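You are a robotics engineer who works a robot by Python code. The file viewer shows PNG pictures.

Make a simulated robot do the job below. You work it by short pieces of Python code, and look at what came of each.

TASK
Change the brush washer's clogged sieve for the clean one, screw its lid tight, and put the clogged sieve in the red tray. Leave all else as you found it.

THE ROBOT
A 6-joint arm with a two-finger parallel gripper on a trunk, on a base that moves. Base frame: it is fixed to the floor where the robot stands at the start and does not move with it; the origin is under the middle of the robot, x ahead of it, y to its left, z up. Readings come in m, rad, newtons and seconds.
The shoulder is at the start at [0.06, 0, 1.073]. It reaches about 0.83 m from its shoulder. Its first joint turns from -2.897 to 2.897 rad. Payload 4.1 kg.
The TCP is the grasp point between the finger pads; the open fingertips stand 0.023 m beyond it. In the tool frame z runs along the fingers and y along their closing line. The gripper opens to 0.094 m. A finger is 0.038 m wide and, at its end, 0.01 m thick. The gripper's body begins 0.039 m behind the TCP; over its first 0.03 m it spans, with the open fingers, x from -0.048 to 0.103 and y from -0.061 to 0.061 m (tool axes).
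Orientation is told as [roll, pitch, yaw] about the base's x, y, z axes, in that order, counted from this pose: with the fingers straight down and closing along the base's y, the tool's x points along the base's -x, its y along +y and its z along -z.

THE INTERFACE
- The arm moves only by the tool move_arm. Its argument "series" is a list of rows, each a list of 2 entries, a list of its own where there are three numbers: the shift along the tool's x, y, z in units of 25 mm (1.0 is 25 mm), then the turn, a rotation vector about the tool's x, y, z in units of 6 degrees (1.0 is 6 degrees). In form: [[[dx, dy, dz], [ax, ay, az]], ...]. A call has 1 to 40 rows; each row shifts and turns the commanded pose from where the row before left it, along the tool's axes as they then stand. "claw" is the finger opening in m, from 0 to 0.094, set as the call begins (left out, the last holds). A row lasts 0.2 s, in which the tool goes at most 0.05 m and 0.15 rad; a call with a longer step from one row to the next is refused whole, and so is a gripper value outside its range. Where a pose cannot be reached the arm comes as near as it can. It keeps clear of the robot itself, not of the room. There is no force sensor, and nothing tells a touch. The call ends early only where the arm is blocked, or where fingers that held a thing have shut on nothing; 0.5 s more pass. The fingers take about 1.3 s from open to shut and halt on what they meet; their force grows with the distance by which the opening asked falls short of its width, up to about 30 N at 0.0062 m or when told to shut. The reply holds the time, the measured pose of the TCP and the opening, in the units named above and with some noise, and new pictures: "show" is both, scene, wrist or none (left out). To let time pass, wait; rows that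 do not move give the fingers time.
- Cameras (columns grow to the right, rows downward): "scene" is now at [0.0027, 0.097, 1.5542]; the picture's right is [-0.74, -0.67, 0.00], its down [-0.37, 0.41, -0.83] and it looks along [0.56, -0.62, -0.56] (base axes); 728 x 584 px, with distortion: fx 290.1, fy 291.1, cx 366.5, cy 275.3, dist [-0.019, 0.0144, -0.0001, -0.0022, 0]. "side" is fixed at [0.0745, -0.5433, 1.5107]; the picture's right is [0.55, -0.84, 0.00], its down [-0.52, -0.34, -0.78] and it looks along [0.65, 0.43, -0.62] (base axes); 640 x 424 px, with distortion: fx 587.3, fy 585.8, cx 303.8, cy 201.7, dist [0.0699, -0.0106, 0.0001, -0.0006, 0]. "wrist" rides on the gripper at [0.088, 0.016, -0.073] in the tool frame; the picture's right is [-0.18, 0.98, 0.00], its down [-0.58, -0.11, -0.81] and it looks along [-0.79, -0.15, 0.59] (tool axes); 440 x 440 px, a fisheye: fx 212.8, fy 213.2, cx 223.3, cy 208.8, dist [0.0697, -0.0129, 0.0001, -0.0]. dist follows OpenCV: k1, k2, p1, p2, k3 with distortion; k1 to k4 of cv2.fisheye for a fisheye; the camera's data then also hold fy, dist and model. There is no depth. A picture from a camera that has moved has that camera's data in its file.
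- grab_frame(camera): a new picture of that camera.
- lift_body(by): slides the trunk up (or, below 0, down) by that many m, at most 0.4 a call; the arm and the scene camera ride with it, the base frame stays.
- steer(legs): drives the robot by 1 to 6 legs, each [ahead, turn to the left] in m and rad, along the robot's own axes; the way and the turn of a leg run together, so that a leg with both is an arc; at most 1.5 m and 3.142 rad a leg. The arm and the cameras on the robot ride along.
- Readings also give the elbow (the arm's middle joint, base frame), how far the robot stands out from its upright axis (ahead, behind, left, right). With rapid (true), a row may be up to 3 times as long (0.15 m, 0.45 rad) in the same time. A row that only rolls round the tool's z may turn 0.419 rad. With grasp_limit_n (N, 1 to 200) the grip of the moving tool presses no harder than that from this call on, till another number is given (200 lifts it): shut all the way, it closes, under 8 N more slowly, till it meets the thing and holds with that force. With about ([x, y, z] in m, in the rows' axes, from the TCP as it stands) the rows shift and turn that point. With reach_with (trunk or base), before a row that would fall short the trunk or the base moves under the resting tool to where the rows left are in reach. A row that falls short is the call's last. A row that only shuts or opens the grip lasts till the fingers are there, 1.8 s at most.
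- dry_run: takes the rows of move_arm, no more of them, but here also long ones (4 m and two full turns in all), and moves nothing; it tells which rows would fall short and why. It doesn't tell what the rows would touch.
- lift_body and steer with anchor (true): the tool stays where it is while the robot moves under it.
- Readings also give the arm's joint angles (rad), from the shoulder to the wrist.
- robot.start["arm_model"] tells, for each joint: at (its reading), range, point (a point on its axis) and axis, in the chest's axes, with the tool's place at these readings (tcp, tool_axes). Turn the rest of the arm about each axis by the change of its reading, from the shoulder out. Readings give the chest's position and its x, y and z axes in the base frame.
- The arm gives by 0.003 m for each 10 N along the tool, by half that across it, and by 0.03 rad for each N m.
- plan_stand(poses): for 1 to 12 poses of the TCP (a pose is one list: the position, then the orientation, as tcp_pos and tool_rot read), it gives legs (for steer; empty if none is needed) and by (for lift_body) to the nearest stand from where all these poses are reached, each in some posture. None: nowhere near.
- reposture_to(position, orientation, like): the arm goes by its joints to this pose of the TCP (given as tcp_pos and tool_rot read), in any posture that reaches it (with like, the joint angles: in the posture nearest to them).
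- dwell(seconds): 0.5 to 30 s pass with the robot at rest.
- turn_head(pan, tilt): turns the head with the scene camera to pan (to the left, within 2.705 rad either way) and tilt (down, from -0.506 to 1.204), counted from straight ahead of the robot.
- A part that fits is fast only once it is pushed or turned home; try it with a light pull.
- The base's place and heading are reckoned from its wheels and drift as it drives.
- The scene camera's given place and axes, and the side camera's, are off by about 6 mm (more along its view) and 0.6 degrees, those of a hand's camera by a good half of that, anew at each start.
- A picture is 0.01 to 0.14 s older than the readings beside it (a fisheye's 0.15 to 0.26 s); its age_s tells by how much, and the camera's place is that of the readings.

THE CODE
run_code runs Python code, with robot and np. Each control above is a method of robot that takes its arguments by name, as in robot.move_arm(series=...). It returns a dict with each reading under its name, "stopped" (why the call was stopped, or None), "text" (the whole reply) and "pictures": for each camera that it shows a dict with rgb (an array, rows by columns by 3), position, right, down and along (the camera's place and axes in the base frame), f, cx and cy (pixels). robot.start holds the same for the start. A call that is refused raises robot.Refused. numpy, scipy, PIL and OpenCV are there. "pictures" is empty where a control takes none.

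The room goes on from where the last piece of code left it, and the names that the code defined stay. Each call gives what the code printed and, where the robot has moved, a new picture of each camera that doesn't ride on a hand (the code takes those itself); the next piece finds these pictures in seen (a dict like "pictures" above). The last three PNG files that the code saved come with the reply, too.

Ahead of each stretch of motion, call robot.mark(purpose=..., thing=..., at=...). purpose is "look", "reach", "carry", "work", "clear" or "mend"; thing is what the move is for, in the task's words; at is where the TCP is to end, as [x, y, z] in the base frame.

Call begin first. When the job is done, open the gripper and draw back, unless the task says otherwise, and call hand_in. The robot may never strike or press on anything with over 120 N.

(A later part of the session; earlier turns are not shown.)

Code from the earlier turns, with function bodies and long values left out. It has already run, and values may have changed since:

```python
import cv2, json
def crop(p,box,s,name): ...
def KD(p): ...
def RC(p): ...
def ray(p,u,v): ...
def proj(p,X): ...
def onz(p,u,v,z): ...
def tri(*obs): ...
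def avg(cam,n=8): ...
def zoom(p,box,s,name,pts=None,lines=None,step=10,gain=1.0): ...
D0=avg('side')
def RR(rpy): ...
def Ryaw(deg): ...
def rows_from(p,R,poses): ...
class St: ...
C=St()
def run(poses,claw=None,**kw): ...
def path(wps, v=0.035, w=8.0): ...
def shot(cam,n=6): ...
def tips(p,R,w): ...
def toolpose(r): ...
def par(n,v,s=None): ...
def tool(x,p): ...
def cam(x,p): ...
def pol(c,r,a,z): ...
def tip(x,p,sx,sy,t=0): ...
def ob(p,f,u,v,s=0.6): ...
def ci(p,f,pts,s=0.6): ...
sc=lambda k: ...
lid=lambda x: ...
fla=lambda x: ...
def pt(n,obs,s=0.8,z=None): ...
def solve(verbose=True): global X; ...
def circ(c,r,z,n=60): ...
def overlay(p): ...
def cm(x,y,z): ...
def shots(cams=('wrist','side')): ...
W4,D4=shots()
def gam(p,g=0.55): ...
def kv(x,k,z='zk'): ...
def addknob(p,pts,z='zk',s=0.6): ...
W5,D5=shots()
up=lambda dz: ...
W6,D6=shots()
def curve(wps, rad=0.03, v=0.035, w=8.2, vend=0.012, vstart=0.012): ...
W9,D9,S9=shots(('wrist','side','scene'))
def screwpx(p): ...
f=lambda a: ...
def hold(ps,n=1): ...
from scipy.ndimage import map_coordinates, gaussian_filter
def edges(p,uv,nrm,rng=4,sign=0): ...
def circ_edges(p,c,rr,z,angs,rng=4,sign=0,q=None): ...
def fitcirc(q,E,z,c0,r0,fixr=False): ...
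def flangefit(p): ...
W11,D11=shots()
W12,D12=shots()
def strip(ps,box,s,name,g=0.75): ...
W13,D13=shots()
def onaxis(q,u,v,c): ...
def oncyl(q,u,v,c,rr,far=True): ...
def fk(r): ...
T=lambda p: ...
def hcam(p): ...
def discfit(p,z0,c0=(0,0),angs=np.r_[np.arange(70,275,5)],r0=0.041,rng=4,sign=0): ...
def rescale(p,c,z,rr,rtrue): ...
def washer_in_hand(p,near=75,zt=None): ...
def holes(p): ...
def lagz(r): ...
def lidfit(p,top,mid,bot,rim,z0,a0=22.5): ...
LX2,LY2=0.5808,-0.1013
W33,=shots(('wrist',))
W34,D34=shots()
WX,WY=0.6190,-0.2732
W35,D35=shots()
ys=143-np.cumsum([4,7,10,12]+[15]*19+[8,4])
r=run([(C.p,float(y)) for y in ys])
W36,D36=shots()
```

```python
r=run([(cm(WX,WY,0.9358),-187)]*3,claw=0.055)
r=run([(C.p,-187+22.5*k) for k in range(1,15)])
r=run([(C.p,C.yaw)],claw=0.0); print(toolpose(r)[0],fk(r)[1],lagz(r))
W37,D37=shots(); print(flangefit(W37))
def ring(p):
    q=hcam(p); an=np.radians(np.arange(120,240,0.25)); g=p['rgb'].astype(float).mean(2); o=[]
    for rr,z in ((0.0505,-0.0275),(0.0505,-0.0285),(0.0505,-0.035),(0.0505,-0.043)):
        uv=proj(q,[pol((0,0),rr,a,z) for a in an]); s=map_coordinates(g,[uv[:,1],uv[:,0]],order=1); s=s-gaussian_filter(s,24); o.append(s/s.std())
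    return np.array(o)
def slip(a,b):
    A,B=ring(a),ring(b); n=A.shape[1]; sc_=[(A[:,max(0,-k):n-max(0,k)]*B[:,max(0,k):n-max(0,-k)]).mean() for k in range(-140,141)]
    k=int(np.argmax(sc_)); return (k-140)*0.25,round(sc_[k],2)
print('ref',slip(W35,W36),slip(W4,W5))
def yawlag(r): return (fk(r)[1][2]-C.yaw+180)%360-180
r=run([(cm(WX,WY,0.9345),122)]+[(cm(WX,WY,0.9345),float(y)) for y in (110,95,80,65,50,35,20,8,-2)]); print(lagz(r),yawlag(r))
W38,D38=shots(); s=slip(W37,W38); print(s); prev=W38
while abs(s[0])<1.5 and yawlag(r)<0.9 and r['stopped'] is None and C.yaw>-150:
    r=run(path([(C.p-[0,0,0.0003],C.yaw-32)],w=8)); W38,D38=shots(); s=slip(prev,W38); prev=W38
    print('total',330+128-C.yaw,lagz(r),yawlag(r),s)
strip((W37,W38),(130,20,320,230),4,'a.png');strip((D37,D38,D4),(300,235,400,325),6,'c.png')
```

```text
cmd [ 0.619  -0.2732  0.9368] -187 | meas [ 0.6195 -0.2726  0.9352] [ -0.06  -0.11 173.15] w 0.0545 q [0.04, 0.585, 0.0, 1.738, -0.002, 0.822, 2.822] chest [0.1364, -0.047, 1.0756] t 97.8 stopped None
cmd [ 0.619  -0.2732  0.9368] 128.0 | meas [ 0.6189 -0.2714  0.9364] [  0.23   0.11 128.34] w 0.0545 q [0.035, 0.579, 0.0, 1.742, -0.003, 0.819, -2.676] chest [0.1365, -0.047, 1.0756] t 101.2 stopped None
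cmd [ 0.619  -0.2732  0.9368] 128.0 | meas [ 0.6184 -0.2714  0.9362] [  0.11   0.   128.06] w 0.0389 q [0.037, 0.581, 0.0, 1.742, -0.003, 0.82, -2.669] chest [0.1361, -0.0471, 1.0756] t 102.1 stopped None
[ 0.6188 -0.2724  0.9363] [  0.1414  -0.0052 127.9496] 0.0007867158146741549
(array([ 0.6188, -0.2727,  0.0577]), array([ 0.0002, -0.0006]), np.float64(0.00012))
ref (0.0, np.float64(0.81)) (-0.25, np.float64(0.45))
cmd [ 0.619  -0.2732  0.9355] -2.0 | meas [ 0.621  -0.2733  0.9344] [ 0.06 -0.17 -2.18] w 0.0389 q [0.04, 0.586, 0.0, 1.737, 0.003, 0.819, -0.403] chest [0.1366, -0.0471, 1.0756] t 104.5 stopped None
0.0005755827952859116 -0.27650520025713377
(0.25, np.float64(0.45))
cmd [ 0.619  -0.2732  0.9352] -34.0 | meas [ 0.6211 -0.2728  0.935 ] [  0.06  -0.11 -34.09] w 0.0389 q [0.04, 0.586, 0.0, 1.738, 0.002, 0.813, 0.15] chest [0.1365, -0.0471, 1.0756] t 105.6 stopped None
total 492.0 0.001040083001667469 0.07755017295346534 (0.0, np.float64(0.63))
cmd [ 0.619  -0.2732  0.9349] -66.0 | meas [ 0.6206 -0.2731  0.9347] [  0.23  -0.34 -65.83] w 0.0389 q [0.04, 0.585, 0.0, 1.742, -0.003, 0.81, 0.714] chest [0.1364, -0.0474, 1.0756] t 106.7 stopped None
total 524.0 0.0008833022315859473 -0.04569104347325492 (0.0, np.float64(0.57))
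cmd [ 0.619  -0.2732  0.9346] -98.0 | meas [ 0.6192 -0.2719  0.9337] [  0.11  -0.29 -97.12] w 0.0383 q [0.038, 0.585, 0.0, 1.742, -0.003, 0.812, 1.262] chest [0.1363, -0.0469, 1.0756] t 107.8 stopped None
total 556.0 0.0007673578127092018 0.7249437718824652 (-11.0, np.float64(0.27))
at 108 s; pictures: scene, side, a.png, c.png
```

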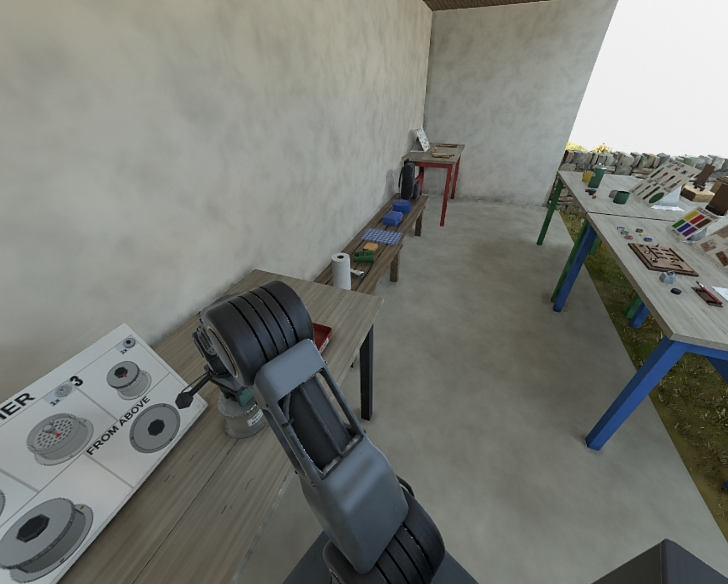

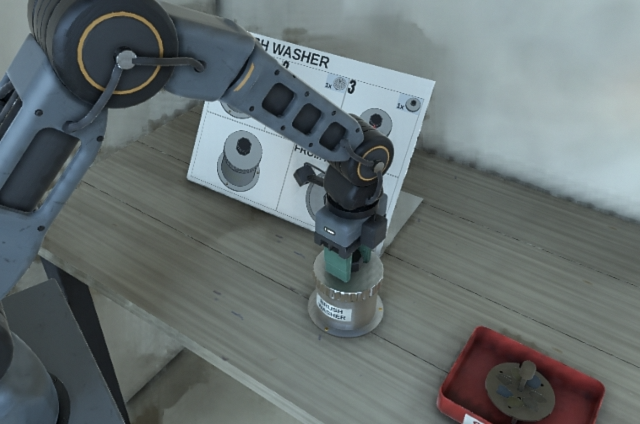

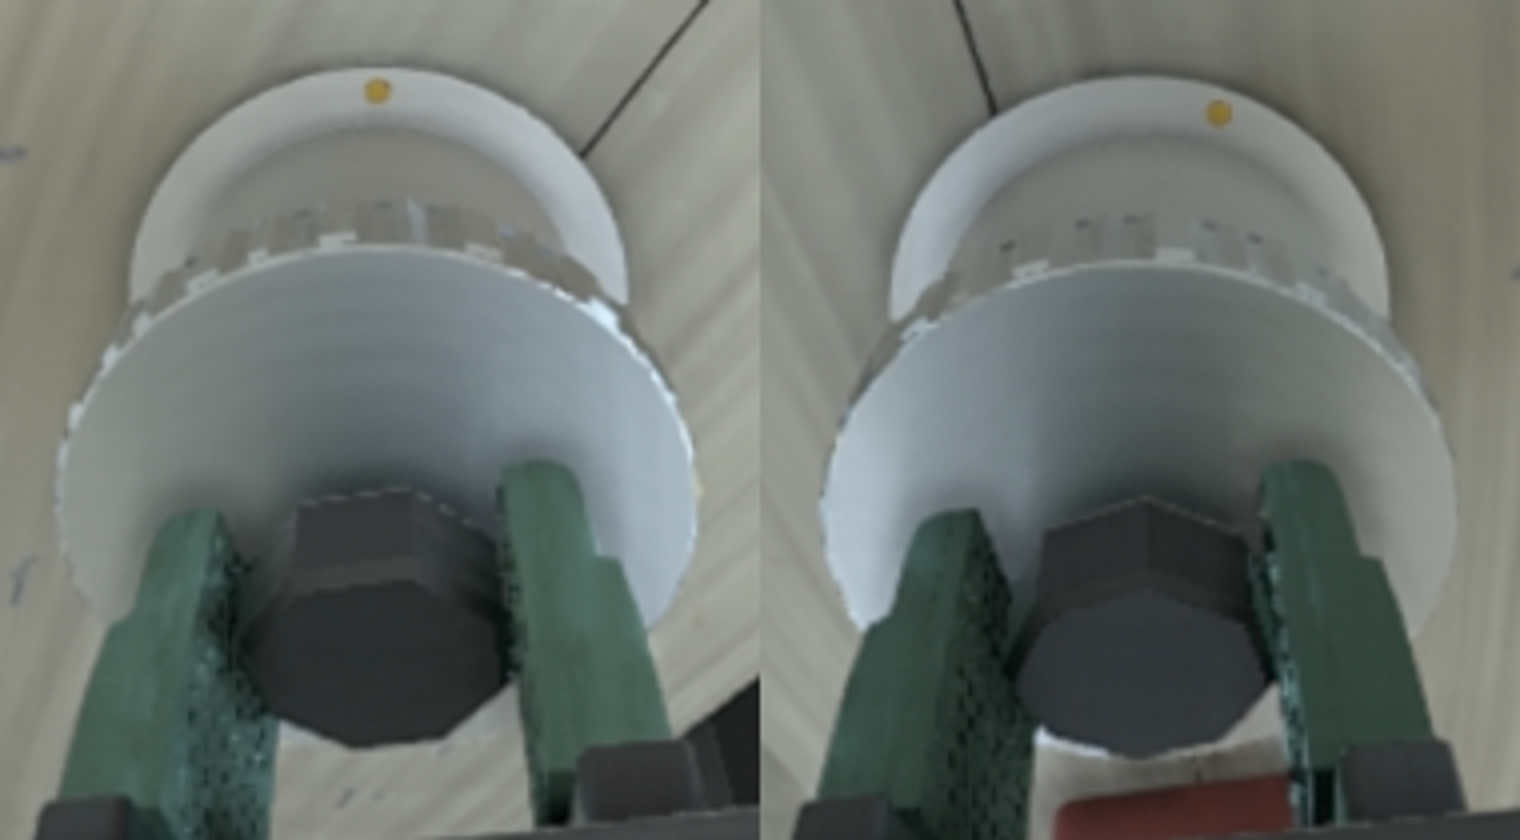

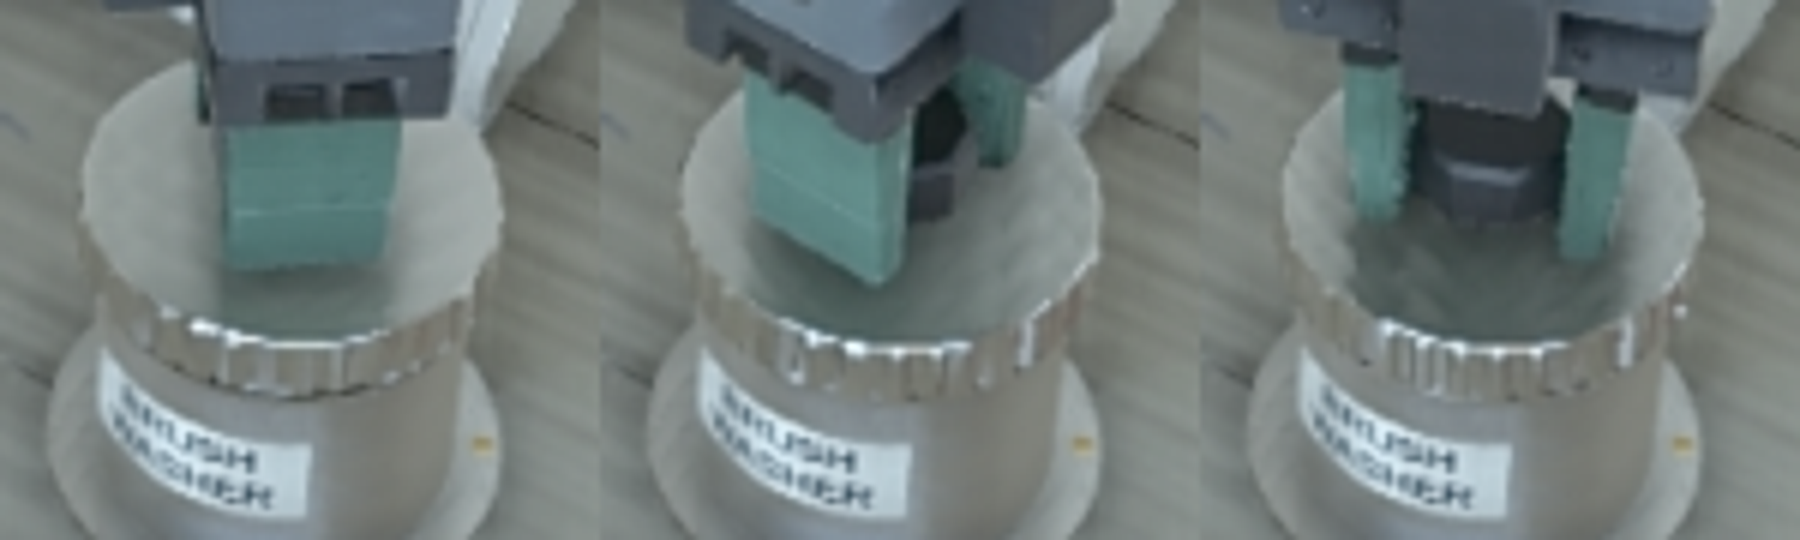

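```python
robot.mark(purpose='work',thing="brush washer's lid",at=[WX,WY,0.9345])
z0=toolpose(C.r)[0][2]
r=run(hold([(cm(WX,WY,0.936),C.yaw),(cm(WX,WY,0.9378),C.yaw)])); print('rise',toolpose(r)[0][2]-z0,lagz(r))
W39,D39=shots(); print(slip(W38,W39))
if lagz(r)<-0.002:
    robot.mark(purpose='clear',thing="brush washer's lid",at=[0.53,-0.25,1.07])
    Yf=C.yaw
    r=run([(cm(WX,WY,0.936),Yf)]*3+curve([(cm(WX,WY,1.01),Yf),(cm(0.53,-0.25,1.07),Yf)],rad=0.03,vstart=0.008,vend=0.012),claw=0.094)
W40,D40,S40=shots(('wrist','side','scene'))
strip((D0,D39,D40),(300,235,400,345),6,'c.png')
zoom(gam(D40,.7),(420,300,620,424),5,'b.png')
zoom(gam(W40,.7),(0,0,440,300),2.4,'a.png',step=20)
```

```text
cmd [ 0.619  -0.2732  0.9388] -98.0 | meas [ 0.6192 -0.2719  0.9337] [  0.11  -0.29 -97.12] w 0.0387 q [0.037, 0.581, 0.0, 1.745, -0.003, 0.812, 1.262] chest [0.136, -0.0484, 1.0745] t 108.5 stopped None
rise -0.0003422859896504704 -0.003603785182115904
(2.25, np.float64(0.66))
cmd [ 0.53  -0.25   1.071] -98.0 | meas [ 0.5282 -0.2478  1.0704] [  0.11   0.23 -97.75] w 0.0936 q [0.086, 0.112, 0.0, 1.976, 0.005, 1.054, 1.218] chest [0.1356, -0.0482, 1.0747] t 111.4 stopped None
at 111 s; pictures: scene, side, c.png, b.png, a.png
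```

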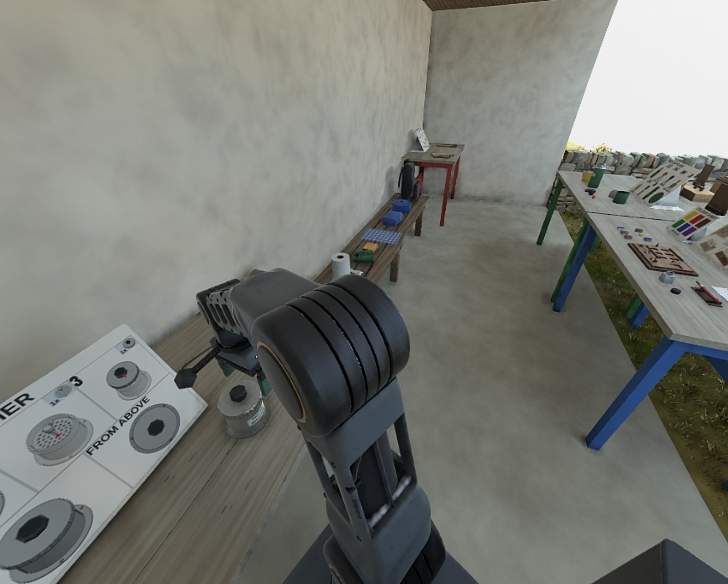

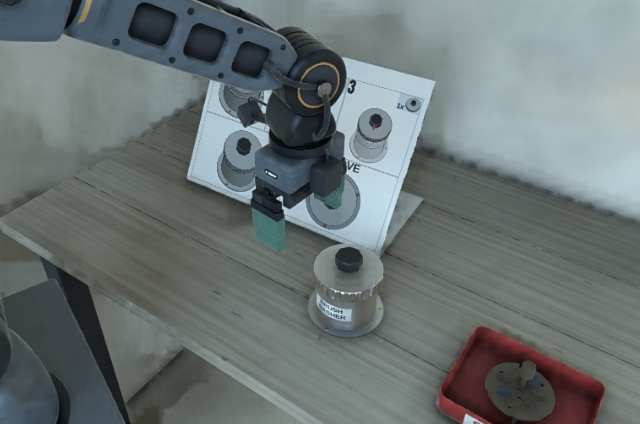

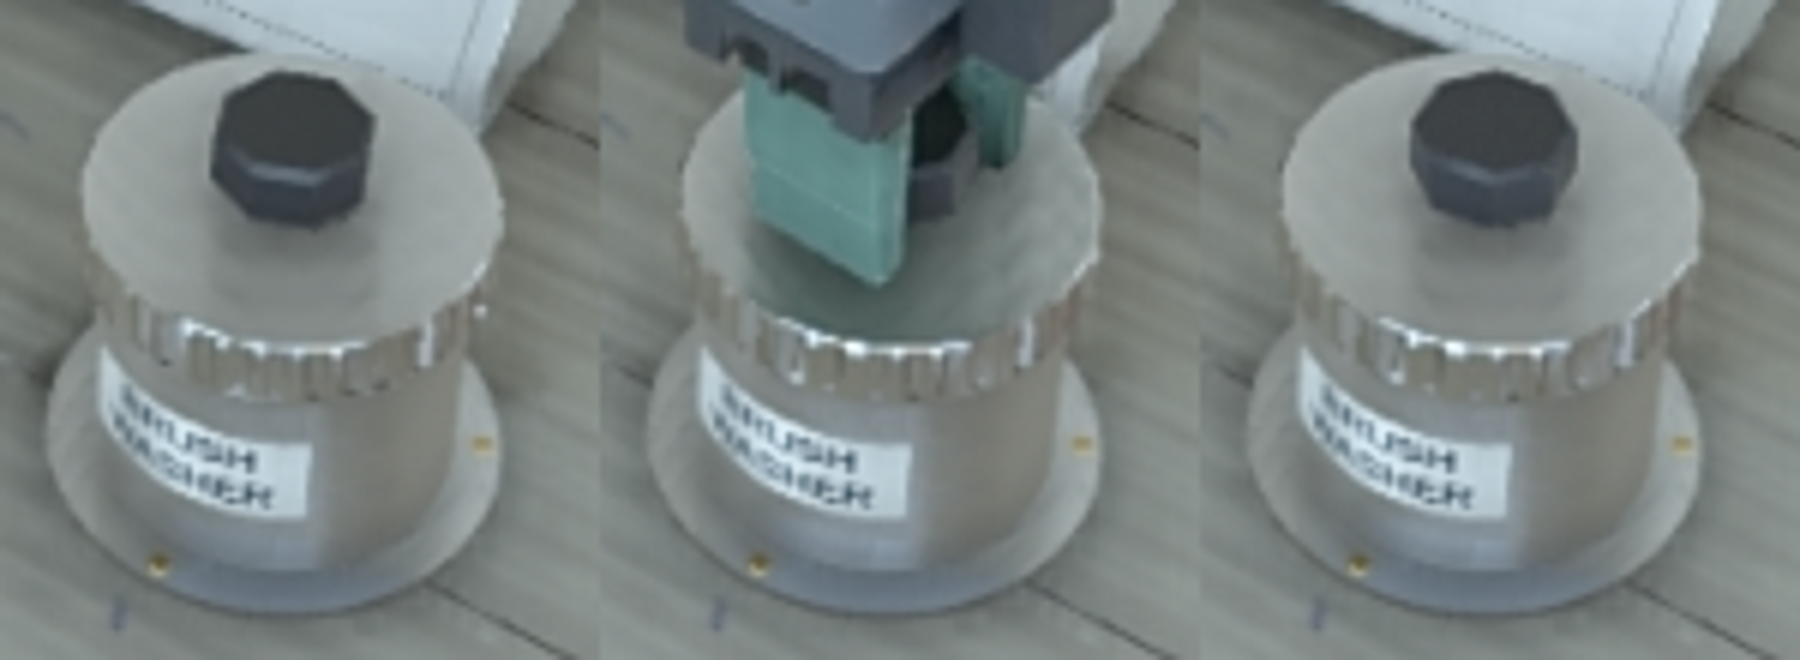

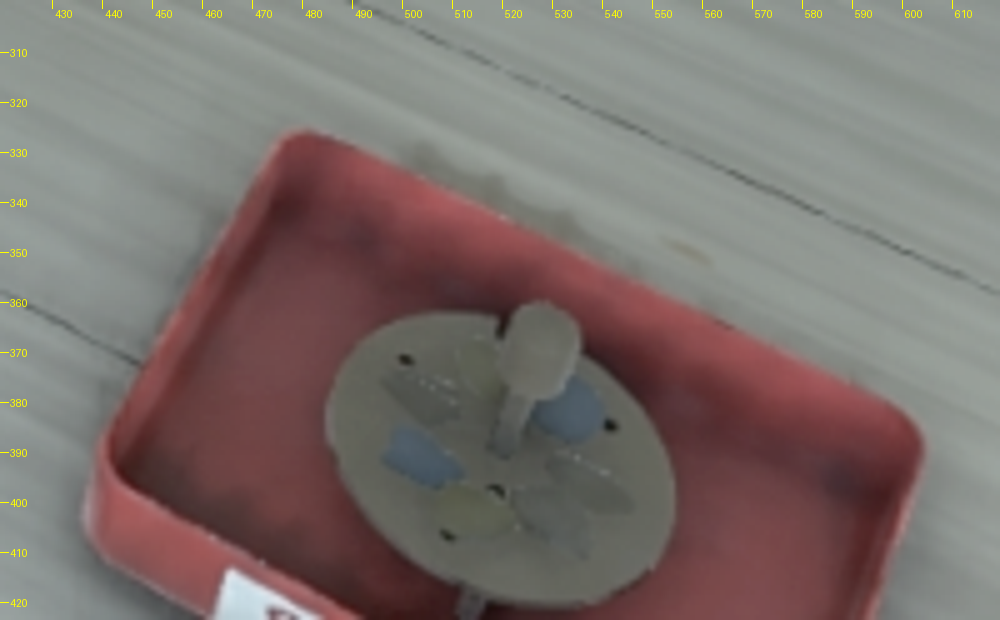

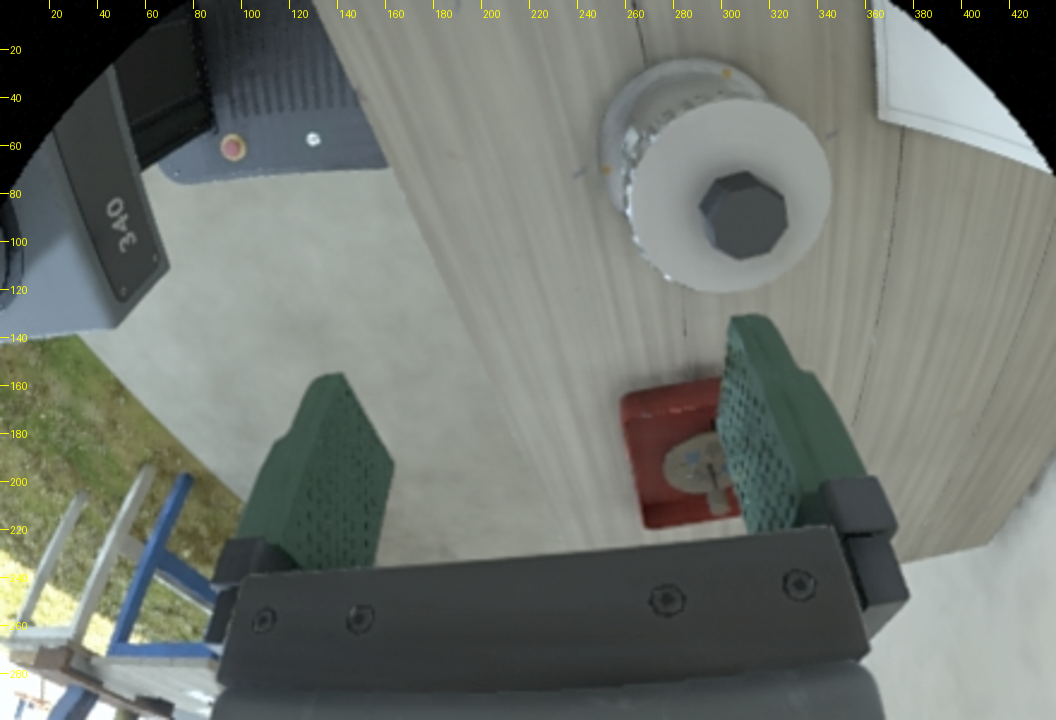

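```python
def knobc(p):
    g=p['rgb'][243:275,331:366].astype(float).mean(2); lo=np.percentile(g,15); hi=np.percentile(g,80); w=np.clip((lo+0.55*(hi-lo)-g)/(0.2*(hi-lo)),0,1); yy,xx=np.mgrid[243:275,331:366]
    return np.array([(w*xx).sum(),(w*yy).sum()])/w.sum()
for n,p in dict(start=D0,loose=D9,end=D40).items(): print(n,knobc(p),'mm up',(knobc(D0)[1]-knobc(p)[1])/0.51)
for n,(a,b,c,d) in dict(sign=(360,60,440,200),tray=(430,318,485,410)).items():
    print(n,cv2.phaseCorrelate(D0['rgb'][b:d,a:c].astype(float).mean(2),D40['rgb'][b:d,a:c].astype(float).mean(2)))
```

```text
start [347.9419 259.9774] mm up 0.0
loose [348.5725 258.6641] mm up 2.5751137111433753
end [348.0484 259.9788] mm up -0.0027607224268979503
sign ((0.006600116372361242, 0.007094251742387314), 0.9965798235861149)
tray ((-0.018886242370136586, -0.07278689678028627), 0.9151807060103727)
at 111 s; pictures: none, as the robot has not moved
```

Request:
hand_in()

```text
Handed in.
```

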